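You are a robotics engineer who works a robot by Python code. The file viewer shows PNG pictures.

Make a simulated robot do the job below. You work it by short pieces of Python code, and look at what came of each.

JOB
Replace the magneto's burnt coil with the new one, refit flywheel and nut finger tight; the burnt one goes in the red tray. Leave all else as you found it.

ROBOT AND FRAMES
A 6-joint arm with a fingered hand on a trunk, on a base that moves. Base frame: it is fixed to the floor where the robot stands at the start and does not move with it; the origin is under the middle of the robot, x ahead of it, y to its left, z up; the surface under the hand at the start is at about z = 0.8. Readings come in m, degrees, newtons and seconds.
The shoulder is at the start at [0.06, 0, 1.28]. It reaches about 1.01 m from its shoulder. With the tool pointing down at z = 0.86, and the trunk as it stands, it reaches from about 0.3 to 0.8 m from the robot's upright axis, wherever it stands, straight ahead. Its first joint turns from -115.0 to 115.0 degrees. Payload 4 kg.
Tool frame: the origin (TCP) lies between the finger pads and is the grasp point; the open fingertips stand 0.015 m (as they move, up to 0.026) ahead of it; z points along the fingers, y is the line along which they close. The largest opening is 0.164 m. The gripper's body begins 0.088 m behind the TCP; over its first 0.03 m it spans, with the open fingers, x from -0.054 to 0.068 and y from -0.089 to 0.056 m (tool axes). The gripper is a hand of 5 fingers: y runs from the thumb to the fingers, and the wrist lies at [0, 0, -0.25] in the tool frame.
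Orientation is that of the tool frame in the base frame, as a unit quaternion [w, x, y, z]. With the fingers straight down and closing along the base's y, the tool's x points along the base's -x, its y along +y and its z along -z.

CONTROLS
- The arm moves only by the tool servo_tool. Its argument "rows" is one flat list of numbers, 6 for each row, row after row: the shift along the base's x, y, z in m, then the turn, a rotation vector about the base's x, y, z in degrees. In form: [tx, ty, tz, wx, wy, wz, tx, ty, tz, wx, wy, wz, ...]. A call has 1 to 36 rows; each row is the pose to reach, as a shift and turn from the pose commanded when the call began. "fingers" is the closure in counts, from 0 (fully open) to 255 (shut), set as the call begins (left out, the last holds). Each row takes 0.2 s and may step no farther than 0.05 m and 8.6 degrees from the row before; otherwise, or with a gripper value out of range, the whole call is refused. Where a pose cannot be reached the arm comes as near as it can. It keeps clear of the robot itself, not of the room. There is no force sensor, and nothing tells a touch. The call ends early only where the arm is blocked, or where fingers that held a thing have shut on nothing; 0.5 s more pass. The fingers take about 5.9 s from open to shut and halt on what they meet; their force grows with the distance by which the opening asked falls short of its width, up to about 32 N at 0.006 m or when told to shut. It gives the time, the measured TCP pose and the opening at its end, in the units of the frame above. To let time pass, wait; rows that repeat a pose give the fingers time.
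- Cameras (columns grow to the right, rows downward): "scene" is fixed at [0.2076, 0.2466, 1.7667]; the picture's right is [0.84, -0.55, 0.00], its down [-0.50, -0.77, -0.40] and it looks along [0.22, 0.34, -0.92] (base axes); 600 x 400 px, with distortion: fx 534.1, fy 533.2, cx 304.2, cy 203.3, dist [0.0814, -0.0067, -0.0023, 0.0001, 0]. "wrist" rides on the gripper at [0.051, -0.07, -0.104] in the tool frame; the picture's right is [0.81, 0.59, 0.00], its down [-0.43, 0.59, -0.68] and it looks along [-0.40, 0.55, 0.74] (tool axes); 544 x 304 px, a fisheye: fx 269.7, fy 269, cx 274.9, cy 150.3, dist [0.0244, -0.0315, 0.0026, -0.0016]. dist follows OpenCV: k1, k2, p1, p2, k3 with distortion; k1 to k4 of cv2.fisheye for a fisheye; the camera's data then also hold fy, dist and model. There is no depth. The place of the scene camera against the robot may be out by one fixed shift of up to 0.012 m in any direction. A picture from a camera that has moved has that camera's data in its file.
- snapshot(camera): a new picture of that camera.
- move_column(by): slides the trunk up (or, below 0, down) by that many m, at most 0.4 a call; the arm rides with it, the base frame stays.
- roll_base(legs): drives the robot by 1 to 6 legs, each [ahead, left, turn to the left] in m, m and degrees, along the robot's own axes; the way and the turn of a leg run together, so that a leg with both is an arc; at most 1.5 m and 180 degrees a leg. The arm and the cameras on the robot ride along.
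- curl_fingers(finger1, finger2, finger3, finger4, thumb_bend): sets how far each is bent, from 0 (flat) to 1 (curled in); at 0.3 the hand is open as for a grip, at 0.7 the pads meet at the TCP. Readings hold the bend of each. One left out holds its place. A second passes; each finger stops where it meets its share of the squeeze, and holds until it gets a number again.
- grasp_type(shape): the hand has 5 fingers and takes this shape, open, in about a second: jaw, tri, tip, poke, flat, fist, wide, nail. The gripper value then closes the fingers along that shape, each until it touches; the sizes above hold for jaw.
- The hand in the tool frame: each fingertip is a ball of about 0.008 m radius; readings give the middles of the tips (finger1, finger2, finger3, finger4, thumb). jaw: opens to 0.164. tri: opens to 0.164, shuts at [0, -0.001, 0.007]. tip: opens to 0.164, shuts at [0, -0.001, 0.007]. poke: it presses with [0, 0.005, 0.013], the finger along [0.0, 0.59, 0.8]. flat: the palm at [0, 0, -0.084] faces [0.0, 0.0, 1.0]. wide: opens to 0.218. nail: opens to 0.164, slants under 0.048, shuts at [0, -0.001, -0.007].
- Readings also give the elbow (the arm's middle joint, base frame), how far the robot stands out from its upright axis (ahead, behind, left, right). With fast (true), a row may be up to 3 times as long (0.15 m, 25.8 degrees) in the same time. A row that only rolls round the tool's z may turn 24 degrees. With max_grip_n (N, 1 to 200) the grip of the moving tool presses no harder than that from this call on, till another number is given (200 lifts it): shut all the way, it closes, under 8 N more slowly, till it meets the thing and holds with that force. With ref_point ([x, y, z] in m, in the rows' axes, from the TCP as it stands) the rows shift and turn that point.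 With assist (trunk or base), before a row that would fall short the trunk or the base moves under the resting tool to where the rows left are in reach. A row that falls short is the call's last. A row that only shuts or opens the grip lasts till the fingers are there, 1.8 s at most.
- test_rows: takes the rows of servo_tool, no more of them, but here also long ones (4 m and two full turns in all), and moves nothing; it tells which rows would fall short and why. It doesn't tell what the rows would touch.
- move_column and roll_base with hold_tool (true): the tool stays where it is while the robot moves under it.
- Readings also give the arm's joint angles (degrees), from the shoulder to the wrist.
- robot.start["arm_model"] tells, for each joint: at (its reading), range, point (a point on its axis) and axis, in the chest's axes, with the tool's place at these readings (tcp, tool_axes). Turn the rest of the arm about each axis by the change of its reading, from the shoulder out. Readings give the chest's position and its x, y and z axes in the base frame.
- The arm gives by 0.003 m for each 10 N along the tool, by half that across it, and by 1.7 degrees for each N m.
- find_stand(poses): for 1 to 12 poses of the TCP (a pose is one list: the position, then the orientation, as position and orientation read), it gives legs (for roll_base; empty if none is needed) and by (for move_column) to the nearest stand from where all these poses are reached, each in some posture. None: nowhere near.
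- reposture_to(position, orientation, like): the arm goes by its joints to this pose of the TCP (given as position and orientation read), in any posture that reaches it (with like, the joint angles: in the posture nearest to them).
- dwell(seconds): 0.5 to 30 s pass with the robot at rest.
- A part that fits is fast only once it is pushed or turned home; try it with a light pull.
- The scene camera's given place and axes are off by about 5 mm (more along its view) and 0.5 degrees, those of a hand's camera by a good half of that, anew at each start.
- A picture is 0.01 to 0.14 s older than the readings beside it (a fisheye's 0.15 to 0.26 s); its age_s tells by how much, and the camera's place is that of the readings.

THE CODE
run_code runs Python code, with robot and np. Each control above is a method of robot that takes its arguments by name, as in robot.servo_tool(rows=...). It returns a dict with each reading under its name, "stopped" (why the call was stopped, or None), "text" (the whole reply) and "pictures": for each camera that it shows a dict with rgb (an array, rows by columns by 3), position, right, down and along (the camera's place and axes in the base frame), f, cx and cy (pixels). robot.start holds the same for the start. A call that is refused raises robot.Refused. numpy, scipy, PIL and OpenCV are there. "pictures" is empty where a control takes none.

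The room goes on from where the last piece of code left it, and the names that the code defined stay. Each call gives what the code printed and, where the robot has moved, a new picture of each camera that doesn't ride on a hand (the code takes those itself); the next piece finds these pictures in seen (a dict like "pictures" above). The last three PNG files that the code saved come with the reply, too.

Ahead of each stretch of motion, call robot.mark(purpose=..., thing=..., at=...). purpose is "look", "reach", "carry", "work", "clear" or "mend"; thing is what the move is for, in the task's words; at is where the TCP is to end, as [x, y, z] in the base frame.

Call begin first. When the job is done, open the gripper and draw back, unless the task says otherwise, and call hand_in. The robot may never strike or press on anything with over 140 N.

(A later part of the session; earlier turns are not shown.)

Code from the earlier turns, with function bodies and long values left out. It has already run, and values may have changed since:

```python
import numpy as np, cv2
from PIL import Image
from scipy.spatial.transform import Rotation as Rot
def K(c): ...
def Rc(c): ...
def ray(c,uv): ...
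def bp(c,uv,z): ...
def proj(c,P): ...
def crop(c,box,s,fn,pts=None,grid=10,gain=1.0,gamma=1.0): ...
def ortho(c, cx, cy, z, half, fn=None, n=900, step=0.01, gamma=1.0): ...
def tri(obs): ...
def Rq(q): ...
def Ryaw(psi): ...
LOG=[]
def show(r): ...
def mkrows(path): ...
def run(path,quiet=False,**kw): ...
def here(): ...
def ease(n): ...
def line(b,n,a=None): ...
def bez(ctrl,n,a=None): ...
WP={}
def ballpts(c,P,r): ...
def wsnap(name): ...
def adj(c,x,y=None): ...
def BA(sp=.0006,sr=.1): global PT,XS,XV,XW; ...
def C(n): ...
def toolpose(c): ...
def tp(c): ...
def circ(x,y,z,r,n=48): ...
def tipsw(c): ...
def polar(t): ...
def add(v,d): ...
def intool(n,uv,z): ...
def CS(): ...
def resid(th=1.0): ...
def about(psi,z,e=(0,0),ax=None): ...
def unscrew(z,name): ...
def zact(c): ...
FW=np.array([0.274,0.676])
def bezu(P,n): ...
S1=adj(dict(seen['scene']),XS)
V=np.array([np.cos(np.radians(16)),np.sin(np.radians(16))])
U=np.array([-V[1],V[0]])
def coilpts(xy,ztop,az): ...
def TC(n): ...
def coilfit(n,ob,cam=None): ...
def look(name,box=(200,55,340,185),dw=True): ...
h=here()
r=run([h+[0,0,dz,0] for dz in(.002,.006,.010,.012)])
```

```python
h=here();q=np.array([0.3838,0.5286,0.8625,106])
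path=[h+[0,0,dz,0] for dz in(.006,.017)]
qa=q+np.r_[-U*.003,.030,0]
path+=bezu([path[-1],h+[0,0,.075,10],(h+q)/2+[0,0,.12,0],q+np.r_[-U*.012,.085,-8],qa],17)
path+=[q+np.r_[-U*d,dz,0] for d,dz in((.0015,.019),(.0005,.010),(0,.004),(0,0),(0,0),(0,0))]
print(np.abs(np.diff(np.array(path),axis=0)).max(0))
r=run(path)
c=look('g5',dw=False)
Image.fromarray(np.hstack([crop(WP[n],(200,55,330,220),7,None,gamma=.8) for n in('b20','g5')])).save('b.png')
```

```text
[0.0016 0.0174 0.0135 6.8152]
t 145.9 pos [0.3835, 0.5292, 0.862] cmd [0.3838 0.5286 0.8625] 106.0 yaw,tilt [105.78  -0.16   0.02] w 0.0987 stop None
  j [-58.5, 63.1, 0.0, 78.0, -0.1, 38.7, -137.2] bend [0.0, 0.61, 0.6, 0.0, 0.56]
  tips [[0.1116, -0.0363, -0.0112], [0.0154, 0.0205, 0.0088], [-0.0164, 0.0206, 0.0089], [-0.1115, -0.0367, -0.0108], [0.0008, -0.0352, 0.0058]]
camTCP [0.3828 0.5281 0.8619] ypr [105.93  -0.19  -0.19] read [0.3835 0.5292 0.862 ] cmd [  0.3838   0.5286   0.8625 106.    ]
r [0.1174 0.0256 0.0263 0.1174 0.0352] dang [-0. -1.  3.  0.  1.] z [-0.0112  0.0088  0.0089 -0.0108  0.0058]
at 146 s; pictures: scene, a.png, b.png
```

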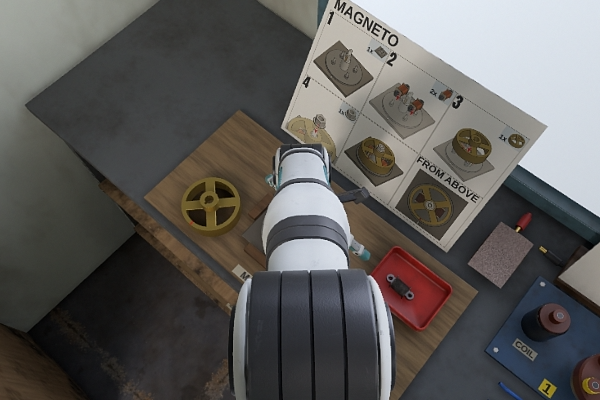

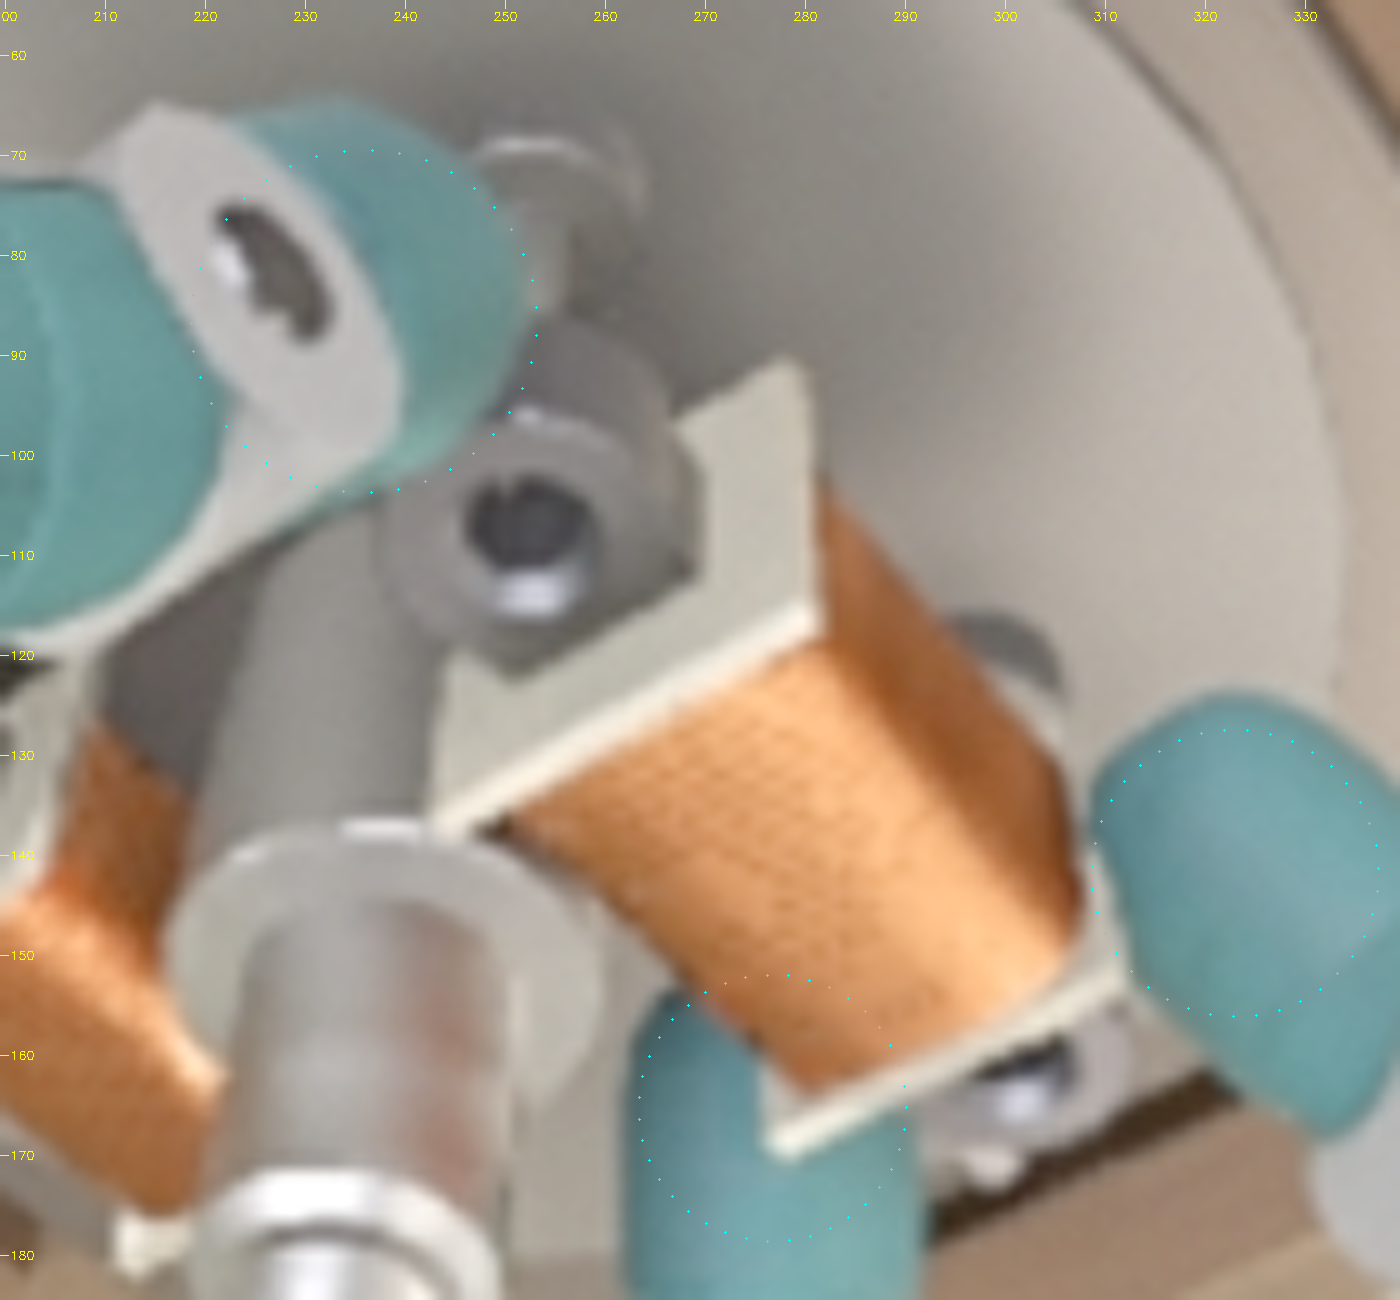

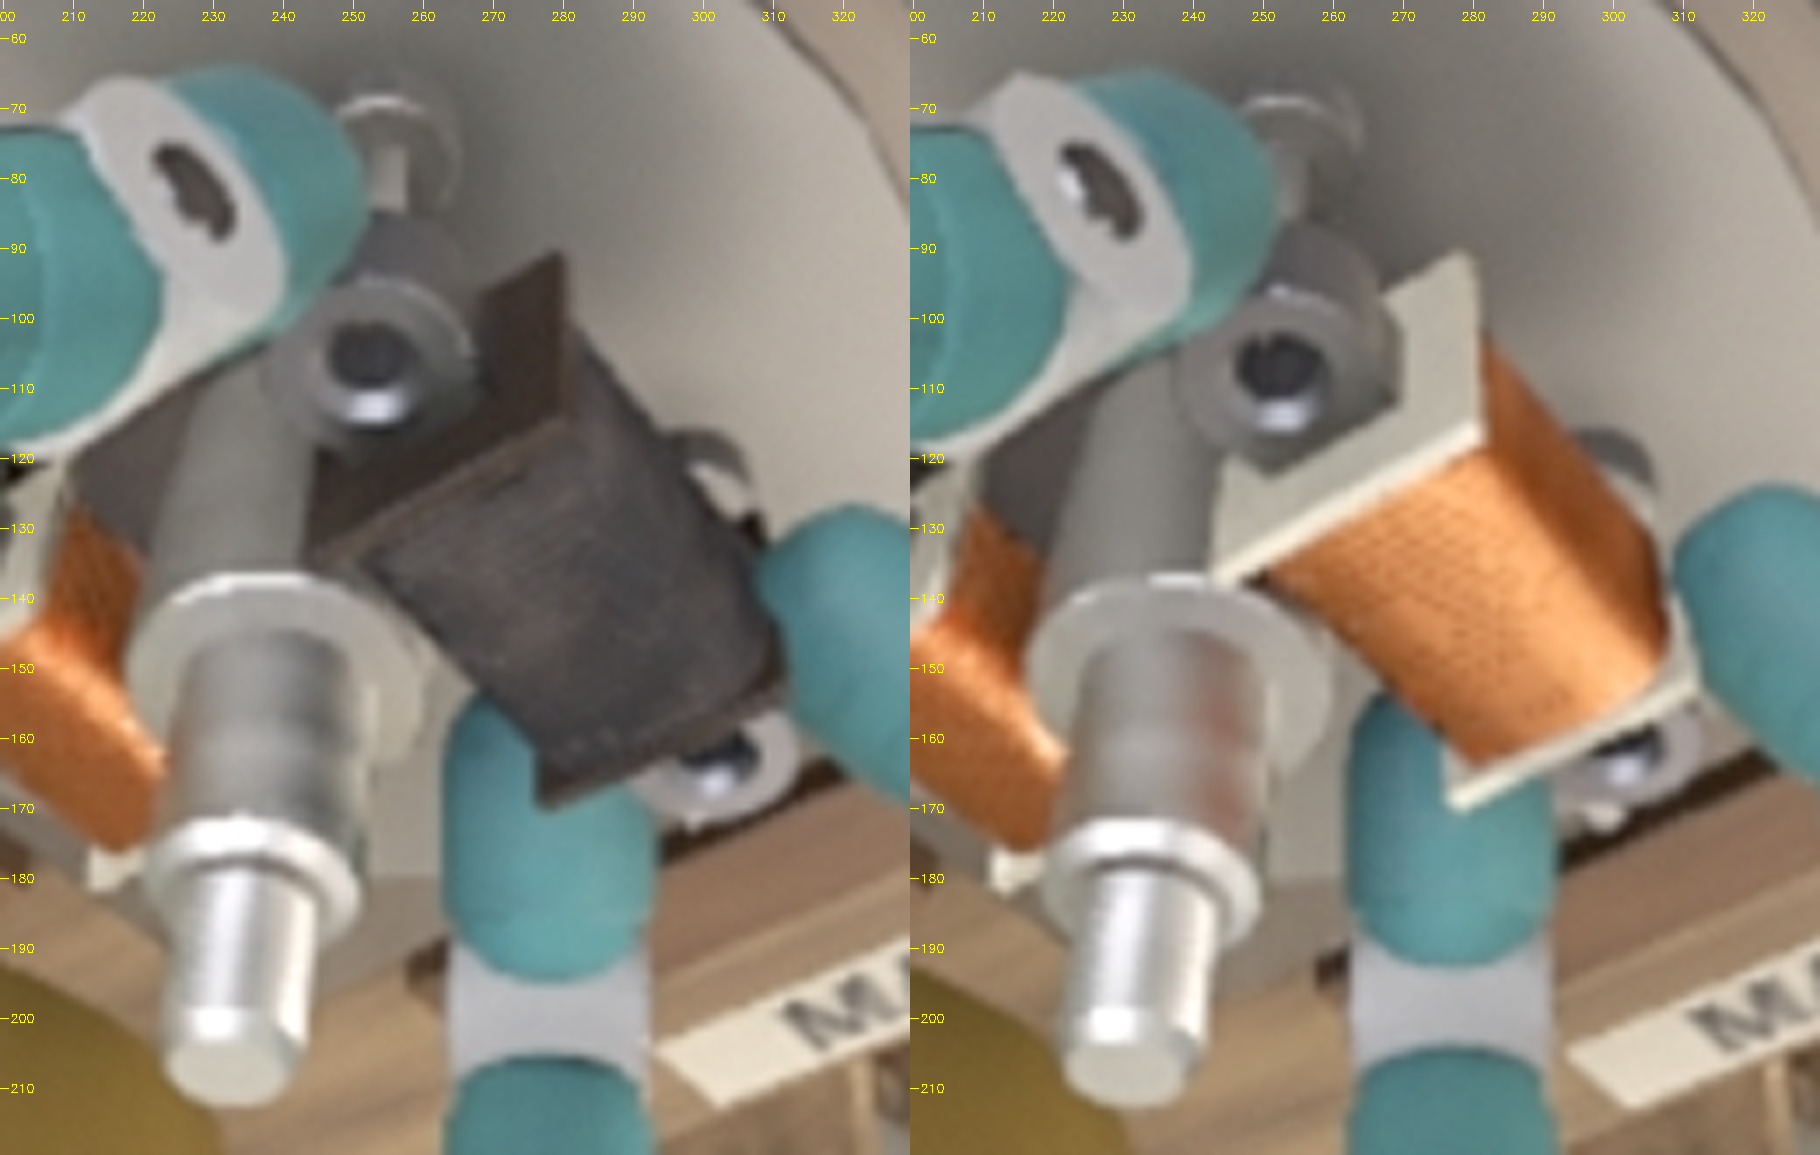

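```python
xg=coilfit('g5',{'hn':(251.8,108.8),'hf':(301.3,161.5),'ntl':(243.3,137.5),'ntr':(280.5,116.3),'nbr':(278.5,90.7),'ftl':(277.3,169.7),'fbr':(306,126),'ftr':(311.3,152.5)})
print('hole bottoms',Rot.from_rotvec(xg[3:]).apply([(0,-.0226,.005),(0,.0226,.005)])+xg[:3])
cc=TC('g5')
print('near post',bp(cc,[(252.3,78.3)],.0314),'stud',bp(cc,[(231.3,207)],-.0302), 'boss',bp(cc,[(237.7,153)],.008))
print('boss b17',bp(TC('b17'),[(234.8,178)],.008-.0182))
pts=[circ(-.0005,y,z,r,24) for y in(-.0226,.0226) for z,r in((.0314,.0065),(.038,.0065),(.018,.0025))]+[circ(-.028,0,.008,.012),circ(-.028,0,-.0302,.0045)]
crop(WP['g5'],(200,55,330,220),8,'a.png',pts=proj(cc,np.vstack(pts)))
```

```text
g5 centre [-0.0005 -0.0004  0.0086] rot [ 1.9 -1.3  1.2] rms 0.41 ears [[-0.     -0.023   0.0078]
 [-0.001   0.0221  0.0093]]
hole bottoms [[-0.0001 -0.0232  0.0128]
 [-0.0011  0.022   0.0143]]
near post [-0.0003 -0.0248  0.0314] stud [-0.0268 -0.0017 -0.0302] boss [-0.028  -0.0014  0.008 ]
boss b17 [-0.0284 -0.0005 -0.0102]
at 146 s; pictures: a.png
```

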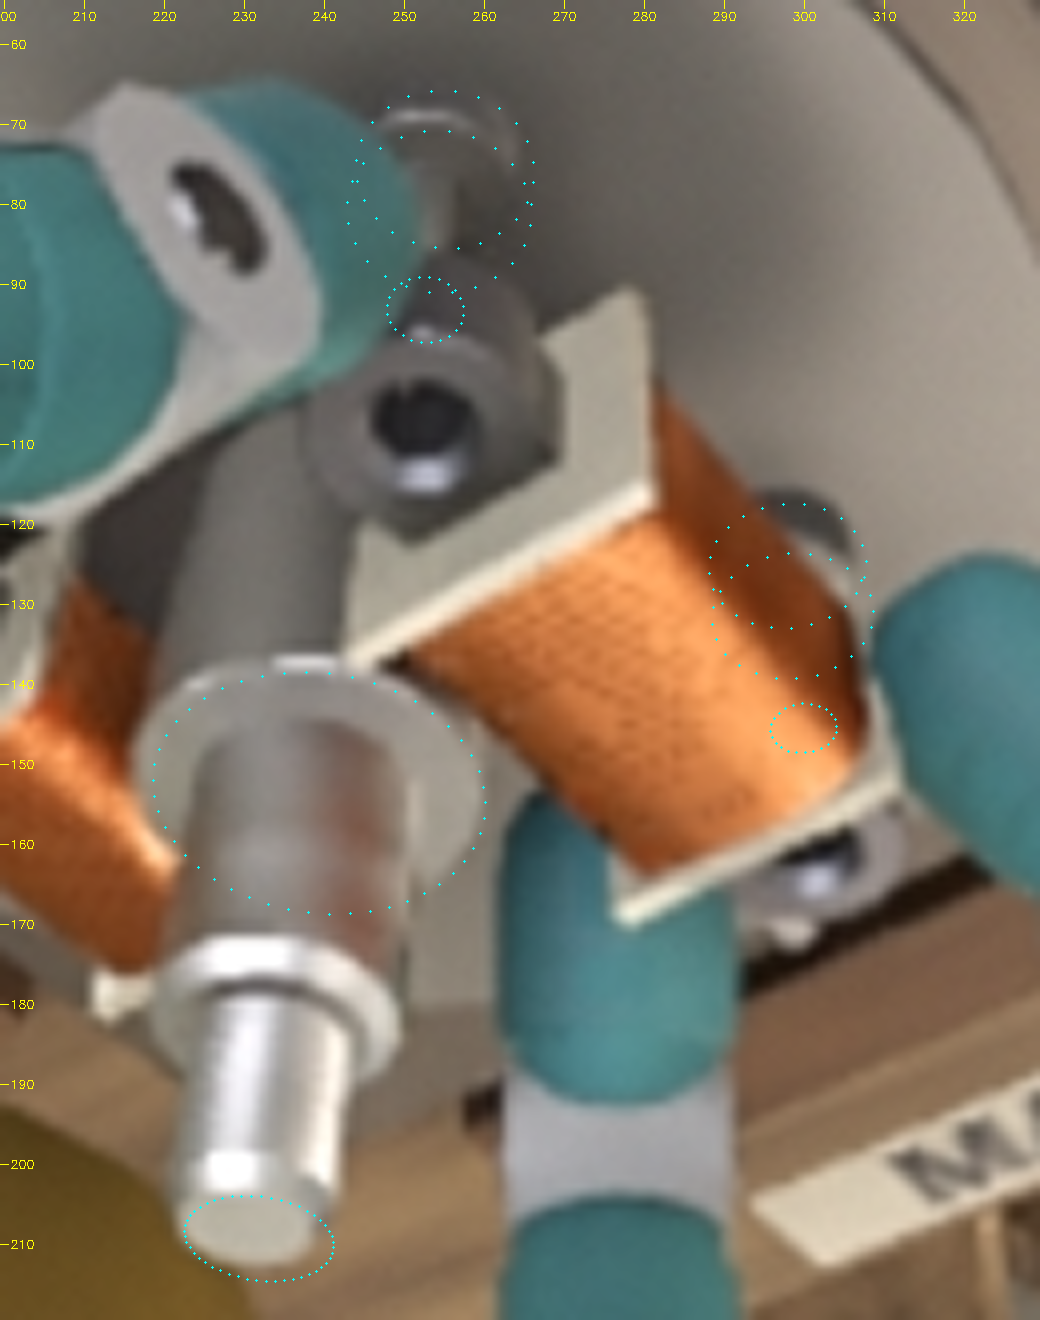

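```python
h=here();q=h+np.r_[V*.0014,0,1.1]
path=[np.r_[q[:2],z,q[3]] for z in(.862,.8605,.8585,.8565,.854,.851,.848,.845,.843,.843,.843)]
r=run(path)
c=look('g6',dw=False)
Image.fromarray(np.hstack([crop(WP[n],(200,55,330,220),7,None,gamma=.8) for n in('b19','g6')])).save('b.png')
```

```text
t 148.6 pos [0.3853, 0.5291, 0.8448] cmd [0.3851 0.529  0.843 ] 107.1 yaw,tilt [107.25  -0.02  -0.16] w 0.0988 stop None
  j [-58.5, 65.5, 0.0, 76.1, -0.1, 38.2, -138.6] bend [0.0, 0.61, 0.61, 0.0, 0.58]
  tips [[0.1116, -0.0363, -0.0112], [0.0155, 0.0201, 0.0087], [-0.0138, 0.0196, 0.0091], [-0.1115, -0.0367, -0.0108], [0.0005, -0.035, 0.0078]]
camTCP [0.3852 0.5293 0.8436] ypr [107.26  -0.16  -0.21] read [0.3853 0.5291 0.8448] cmd [  0.3851   0.529    0.843  107.1   ]
r [0.1174 0.0254 0.024  0.1174 0.035 ] dang [-0. -2. -1.  0.  1.] z [-0.0112  0.0087  0.0091 -0.0108  0.0078]
at 149 s; pictures: scene, a.png, b.png
```

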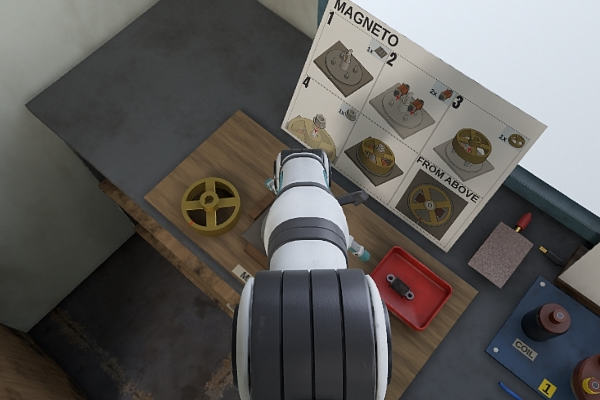

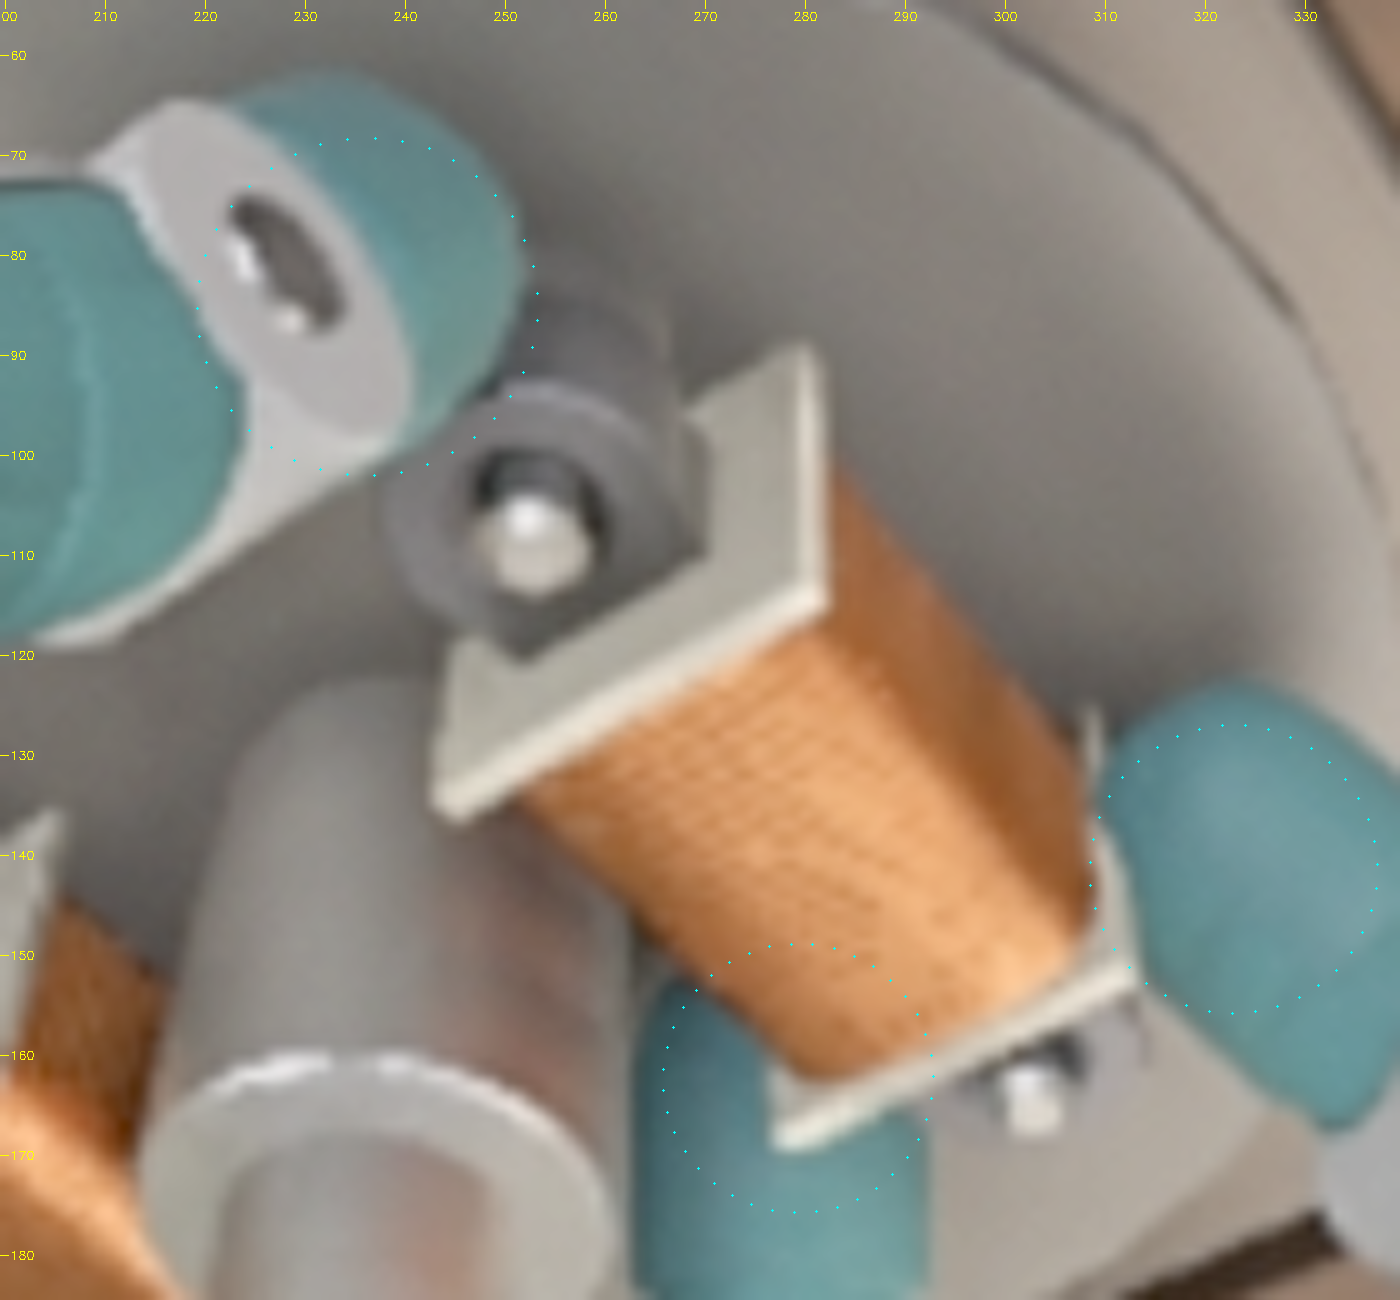

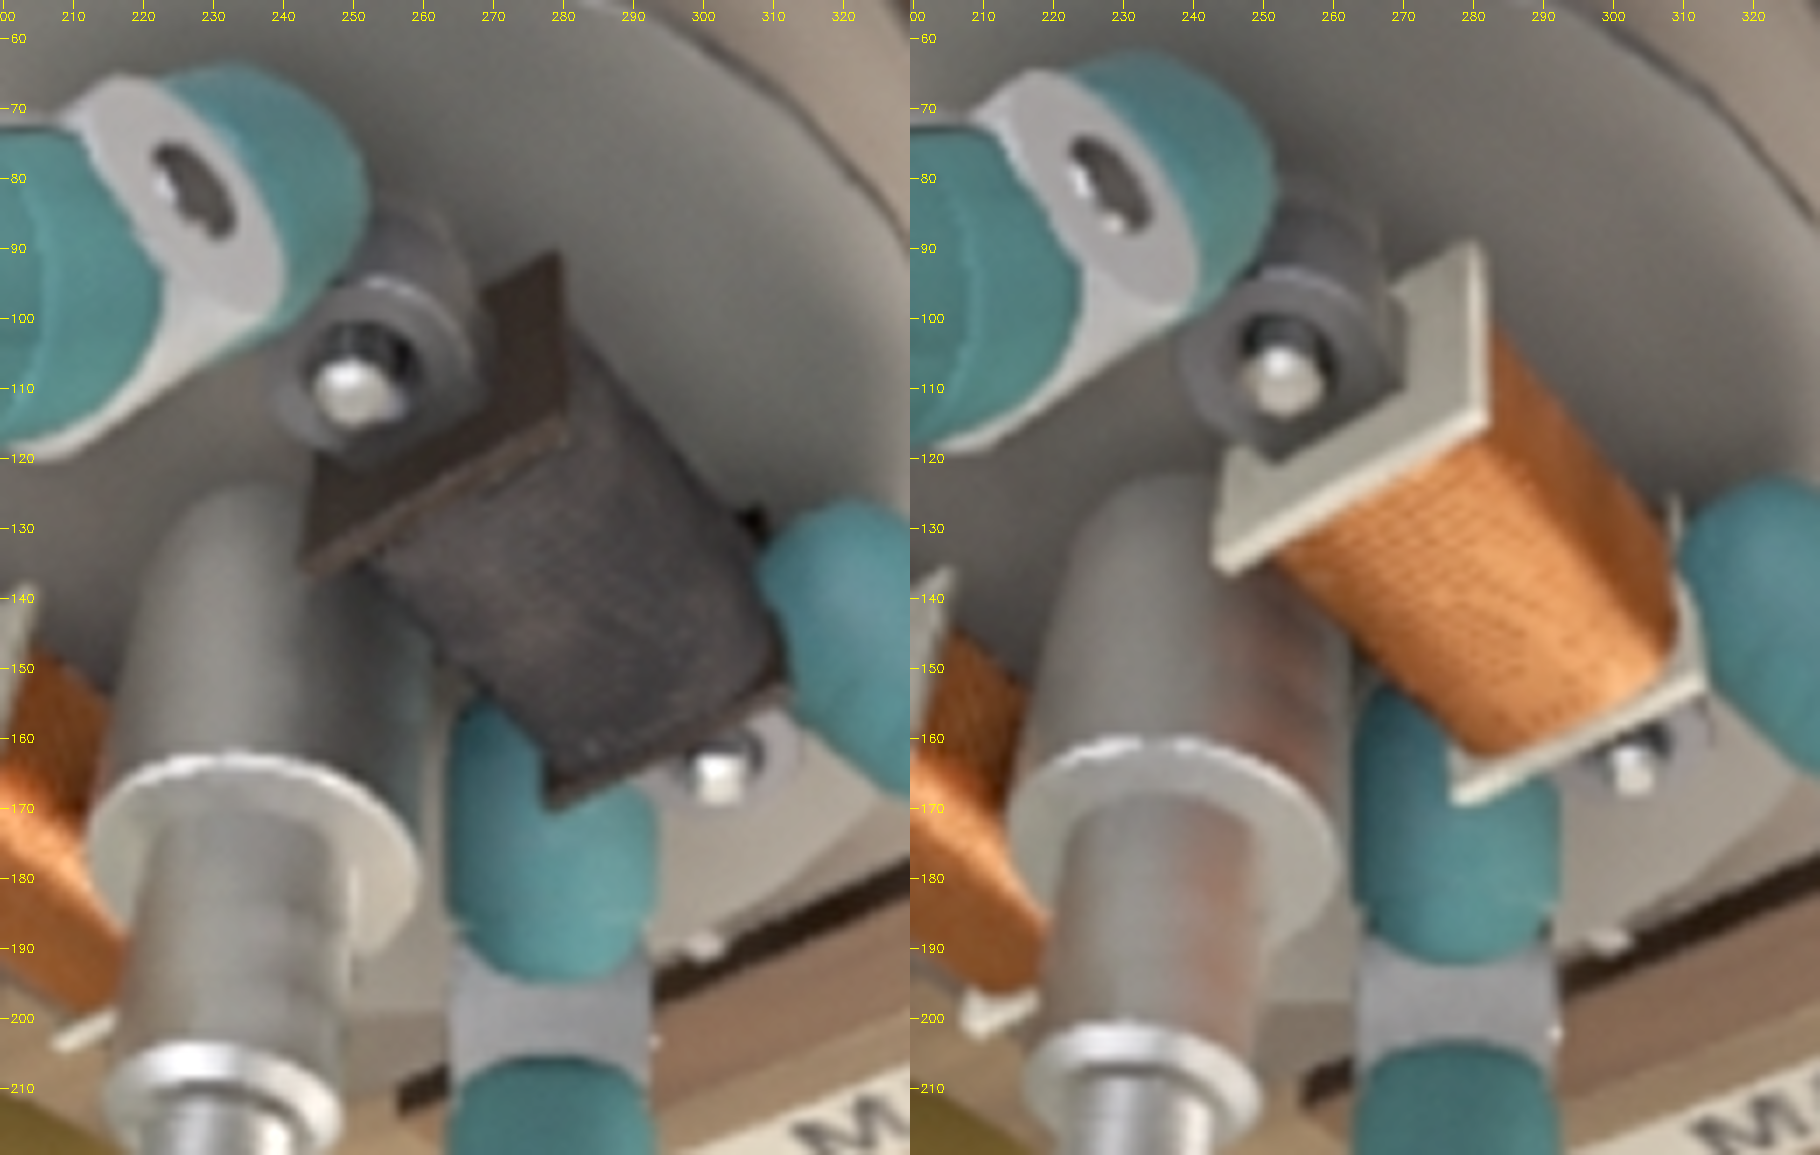

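```python
robot.mark(purpose='work',thing='new coil',at=[0.385,0.529,0.843])
h=here()
r=run([h+[0,0,-.002,0],h+[0,0,-.0035,0],h+[0,0,-.0035,0]]);c=wsnap('g7');tp(c)
robot.mark(purpose='clear',thing='new coil',at=[0.385,0.529,0.92])
r=run([h],quiet=True)
r=run([h],fingers=135)
c=look('g8',dw=False)
Image.fromarray(np.hstack([crop(WP[n],(200,55,330,220),5,None,gamma=.8) for n in('b17','g7','g8')])).save('b.png')
```

```text
t 149.7 pos [0.3849, 0.5297, 0.8445] cmd [0.3851 0.529  0.8395] 107.1 yaw,tilt [107.25   0.04  -0.25] w 0.0988 stop None
  j [-58.4, 65.9, 0.0, 75.8, 0.0, 38.4, -138.7] bend [0.0, 0.61, 0.61, 0.0, 0.57]
  tips [[0.1116, -0.0363, -0.0112], [0.0144, 0.0195, 0.0093], [-0.0138, 0.0196, 0.0091], [-0.1115, -0.0367, -0.0108], [0.0001, -0.0364, 0.0077]]
camTCP [0.3856 0.5286 0.8435] ypr [107.28  -0.12  -0.43] read [0.3849 0.5297 0.8445] cmd [  0.3851   0.529    0.8395 107.1   ]
t 152.6 pos [0.3844, 0.5294, 0.8434] cmd [0.3851 0.529  0.843 ] 107.1 yaw,tilt [106.99  -0.02  -0.16] w 0.0777 stop None
  j [-58.4, 65.6, 0.0, 76.4, -0.1, 37.9, -138.6] bend [0.0, 0.51, 0.51, 0.0, 0.51]
  tips [[0.1116, -0.0363, -0.0112], [0.0264, 0.0381, 0.007], [-0.0274, 0.0377, 0.0058], [-0.1115, -0.0367, -0.0108], [-0.0003, -0.047, 0.0067]]
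camTCP [0.385  0.5276 0.8428] ypr [107.27  -0.09  -0.33] read [0.3844 0.5294 0.8434] cmd [  0.3851   0.529    0.843  107.1   ]
r [0.1174 0.0464 0.0466 0.1174 0.047 ] dang [-0.  1.  0.  0. -0.] z [-0.0112  0.007   0.0058 -0.0108  0.0067]
at 153 s; pictures: scene, a.png, b.png
```

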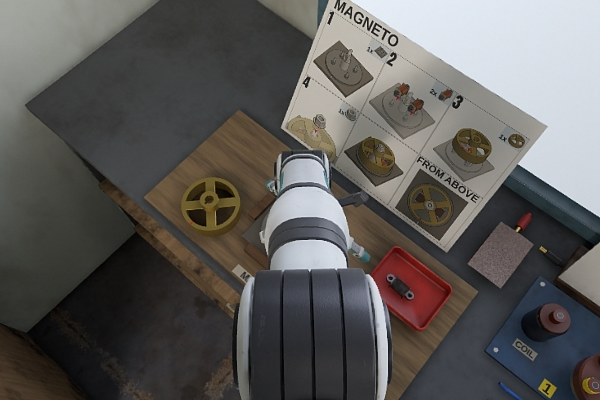

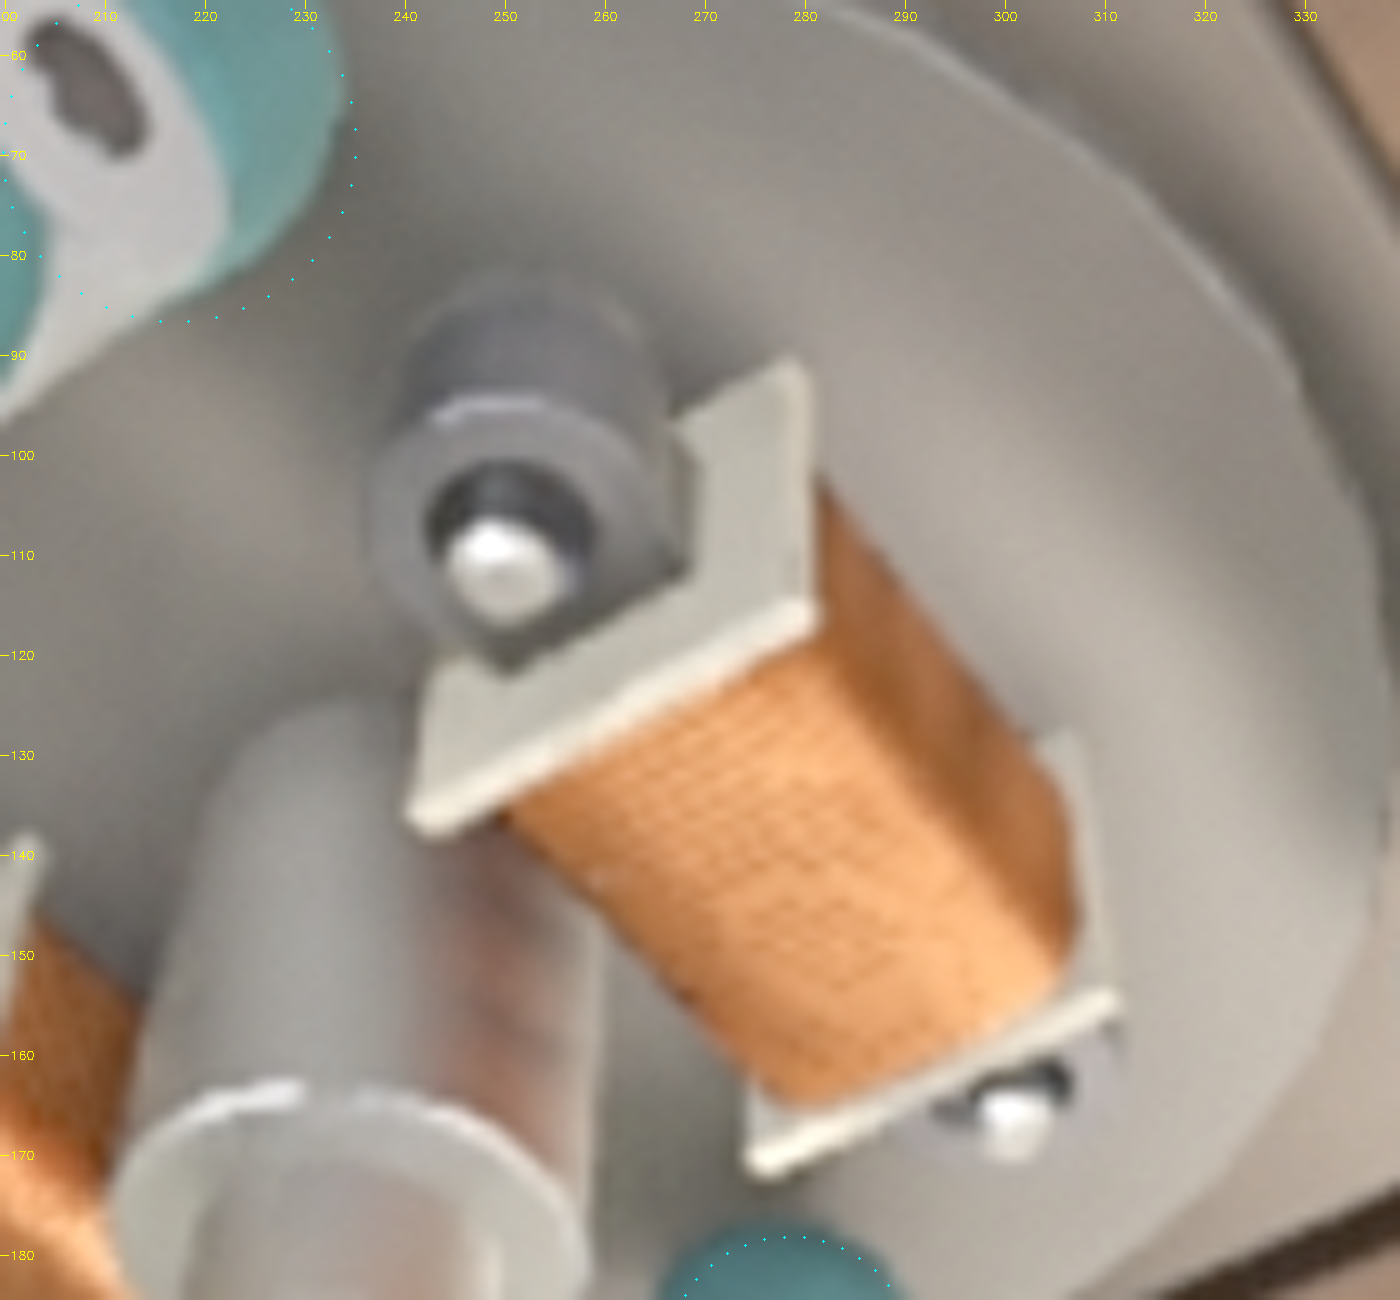

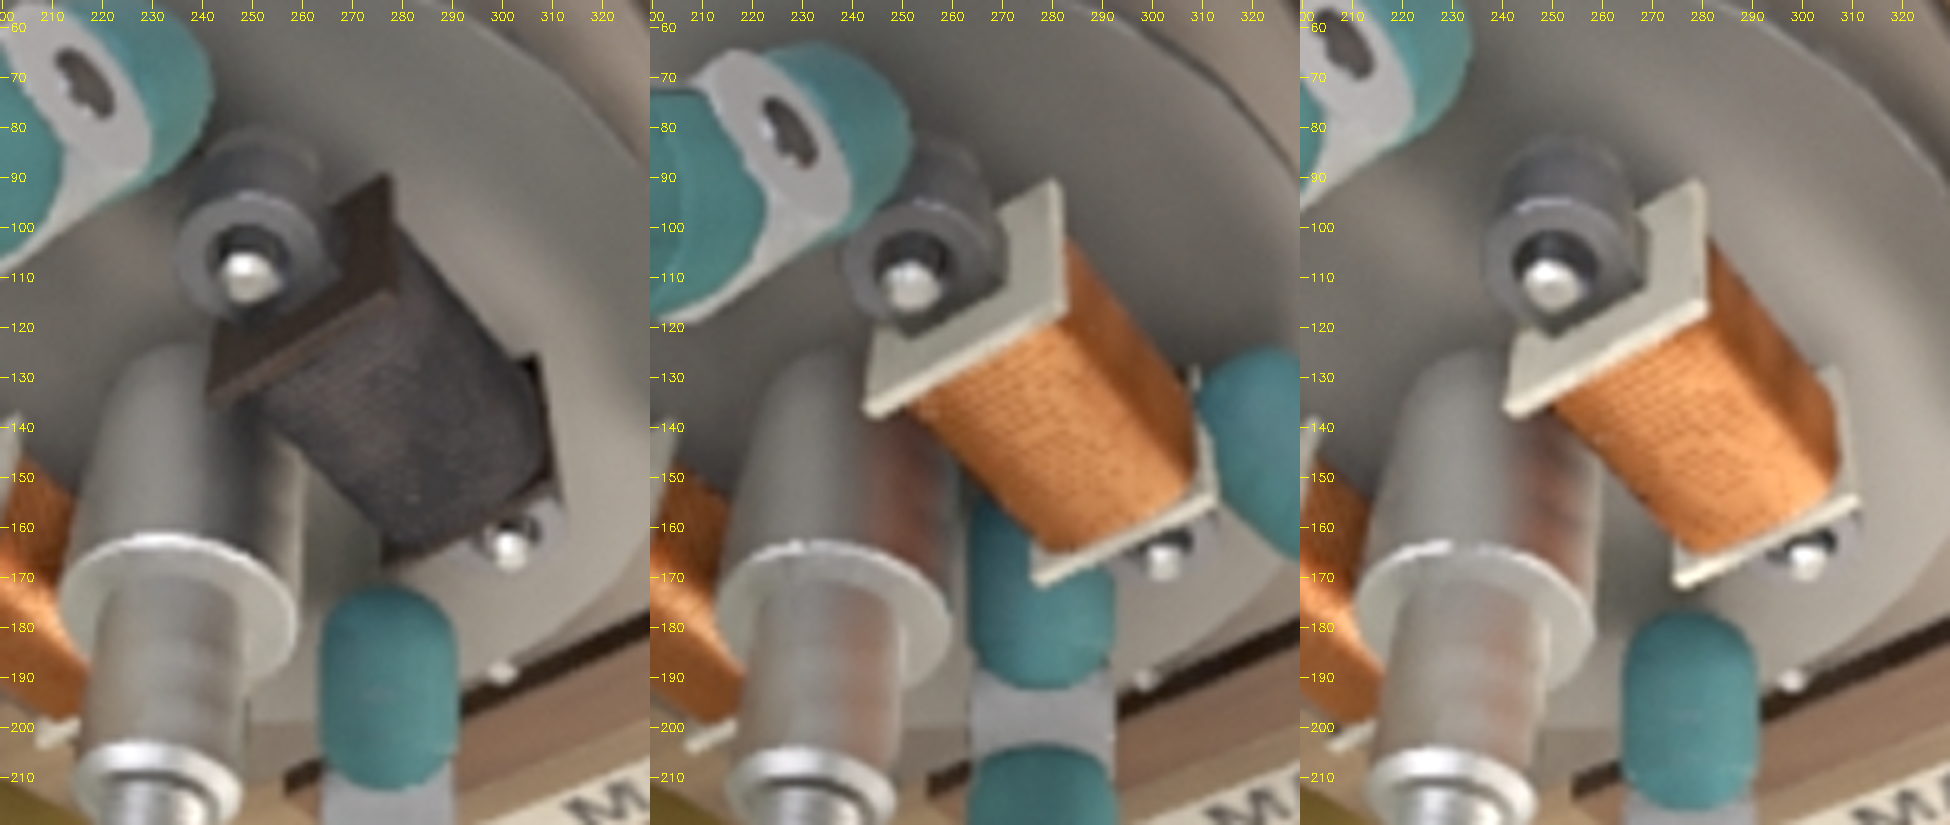

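```python
robot.mark(purpose='reach',thing='flywheel',at=[*map(float,FW),0.834])
h=here()
path=[h+np.r_[-U*d,dz,0] for d,dz in((0,.004),(0,.012),(.001,.026),(.002,.044),(.002,.062),(.002,.078))]
q=np.array([0.2745,0.6765,0.885,-36.5])
path+=bezu([path[-1],h+[0,0,.135,-47.5],q+[0,0,.09,47.5],q],18)
print(np.abs(np.diff(np.array(path),axis=0)).max(0))
r=run(path,fingers=10,quiet=True)
r=robot.grasp_type(shape='jaw');LOG.append(r);show(r)
S3=adj(dict(robot.snapshot(camera='scene')['pictures']['scene']),XS)
q=np.array([0.2745,0.6765,0.8345,-36.5])
r=run(line(q,6)+[q,q],fingers=52)
c=wsnap('h1');tp(c)
Image.fromarray(np.vstack([crop(WP[n],(140,0,420,225),3,None) for n in('f6','h1')])).save('b.png')
Image.fromarray(np.hstack([crop(s,(255,190,335,270),9,None,gamma=.7) for s in(S1,S3)])).save('a.png')
```

```text
[0.0092 0.0123 0.018  8.008 ]
t 158.9 pos [0.2735, 0.6779, 0.8849] cmd [0.2745 0.6765 0.885 ] -36.5 yaw,tilt [-36.25  -0.18  -0.18] w 0.1639 stop None
  j [-72.5, 75.0, 0.0, 49.2, -0.2, 55.8, 18.9] bend [0.29, 0.29, 0.3, 0.29, 0.3]
  tips [[0.0862, -0.0275, 0.0054], [0.0531, 0.0729, 0.0077], [-0.0533, 0.0738, 0.0071], [-0.0875, -0.0279, 0.0066], [0.0003, -0.0899, 0.0072]]
t 160.5 pos [0.2736, 0.677, 0.8348] cmd [0.2745 0.6765 0.8345] -36.5 yaw,tilt [-36.25  -0.18  -0.18] w 0.1283 stop None
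  j [-72.5, 82.1, 0.0, 43.1, -0.2, 54.7, 18.9] bend [0.38, 0.38, 0.38, 0.38, 0.39]
  tips [[0.0686, -0.0233, 0.0075], [0.0432, 0.059, 0.0078], [-0.0431, 0.0593, 0.007], [-0.0683, -0.0225, 0.0069], [-0.0002, -0.073, 0.0073]]
camTCP [0.272  0.678  0.8335] ypr [-36.23  -0.04  -0.2 ] read [0.2736 0.677  0.8348] cmd [  0.2745   0.6765   0.8345 -36.5   ]
at 161 s; pictures: scene, b.png, a.png
```

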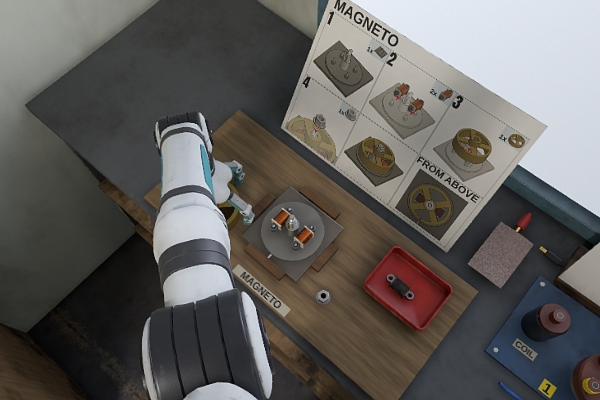

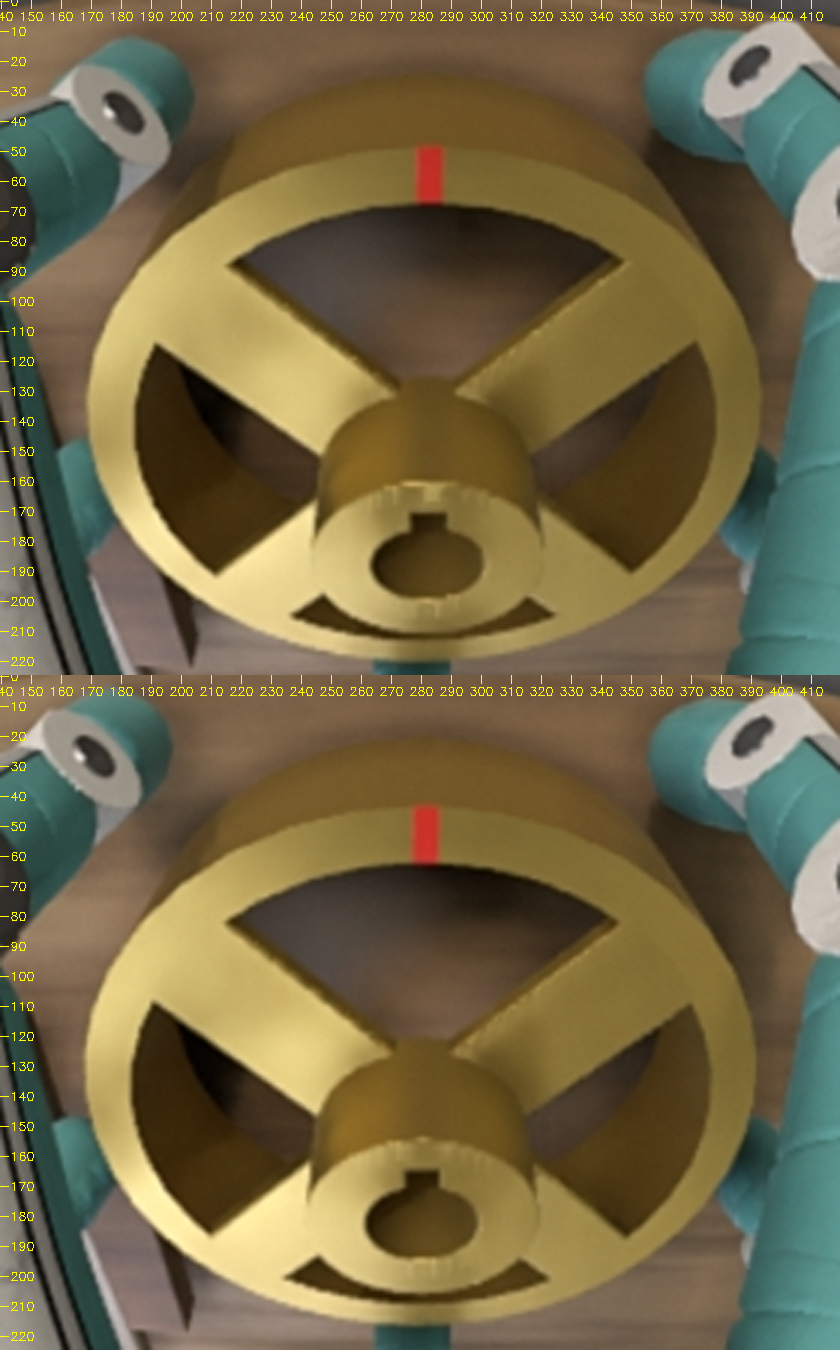

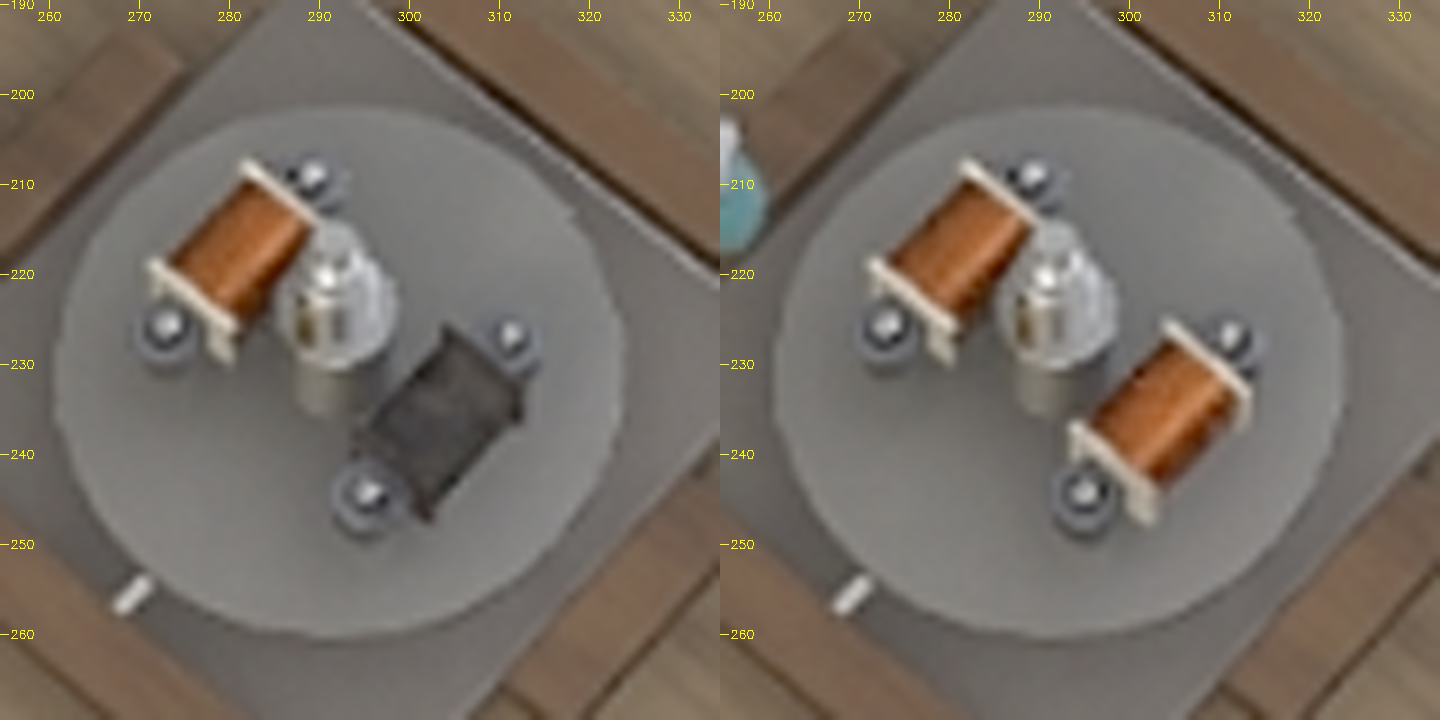

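```python
r=run([here()],fingers=125,max_grip_n=24,quiet=True);polar(r['fingertips']);print(r['width'])
assert 0.098<r['width']<0.108
robot.mark(purpose='carry',thing='flywheel',at=[0.3778,0.5543,0.85])
h=here();q=np.array([0.3778,0.5543,0.897,-38.0])
path=[h+[0,0,dz,0] for dz in(.003,.009,.02)]
path+=bezu([path[-1],h+[0,0,.065,0],h+[0,0,.15,0],q+[0,0,.075,0],q+[0,0,.040,0]],12)
path+=[q+[0,0,dz,0] for dz in(.029,.019,.010,.004,0,0,0)]
print(np.array(path))
r=run(path)
c=wsnap('h2');tp(c)
crop(c,(140,0,420,225),5,'a.png',gamma=.8)
```

```text
r [0.06   0.0597 0.0581 0.0588 0.0604] dang [-0.  0.  1.  0. -0.] z [0.0064 0.0066 0.0056 0.008  0.0071]
0.1032
[[  0.2745   0.6765   0.8375 -36.5   ]
 [  0.2745   0.6765   0.8435 -36.5   ]
 [  0.2745   0.6765   0.8545 -36.5   ]
 [  0.2747   0.6762   0.8709 -36.5033]
 [  0.2762   0.6745   0.8888 -36.5243]
 [  0.2797   0.6703   0.9067 -36.5762]
 [  0.286    0.6629   0.9234 -36.6667]
 [  0.295    0.6522   0.9378 -36.7984]
 [  0.3068   0.6383   0.949  -36.9688]
 [  0.3206   0.6219   0.9566 -37.1699]
 [  0.3357   0.6041   0.9602 -37.3889]
 [  0.3508   0.5863   0.9597 -37.6074]
 [  0.3642   0.5704   0.9554 -37.8021]
 [  0.374    0.5588   0.9476 -37.9442]
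 [  0.3778   0.5543   0.937  -38.    ]
 [  0.3778   0.5543   0.926  -38.    ]
 [  0.3778   0.5543   0.916  -38.    ]
 [  0.3778   0.5543   0.907  -38.    ]
 [  0.3778   0.5543   0.901  -38.    ]
 [  0.3778   0.5543   0.897  -38.    ]
 [  0.3778   0.5543   0.897  -38.    ]
 [  0.3778   0.5543   0.897  -38.    ]]
t 166.4 pos [0.378, 0.5548, 0.8966] cmd [0.3778 0.5543 0.897 ] -38.0 yaw,tilt [-37.7    0.11   0.04] w 0.1034 stop None
  j [-60.1, 61.3, 0.0, 75.0, 0.1, 43.5, 7.8] bend [0.45, 0.45, 0.45, 0.45, 0.45]
  tips [[0.057, -0.0187, 0.0064], [0.035, 0.0484, 0.0066], [-0.0349, 0.0464, 0.0056], [-0.0558, -0.0184, 0.008], [-0.0001, -0.0604, 0.0071]]
camTCP [0.377  0.5555 0.8962] ypr [-37.6    0.22   0.07] read [0.378  0.5548 0.8966] cmd [  0.3778   0.5543   0.897  -38.    ]
at 166 s; pictures: scene, a.png
```

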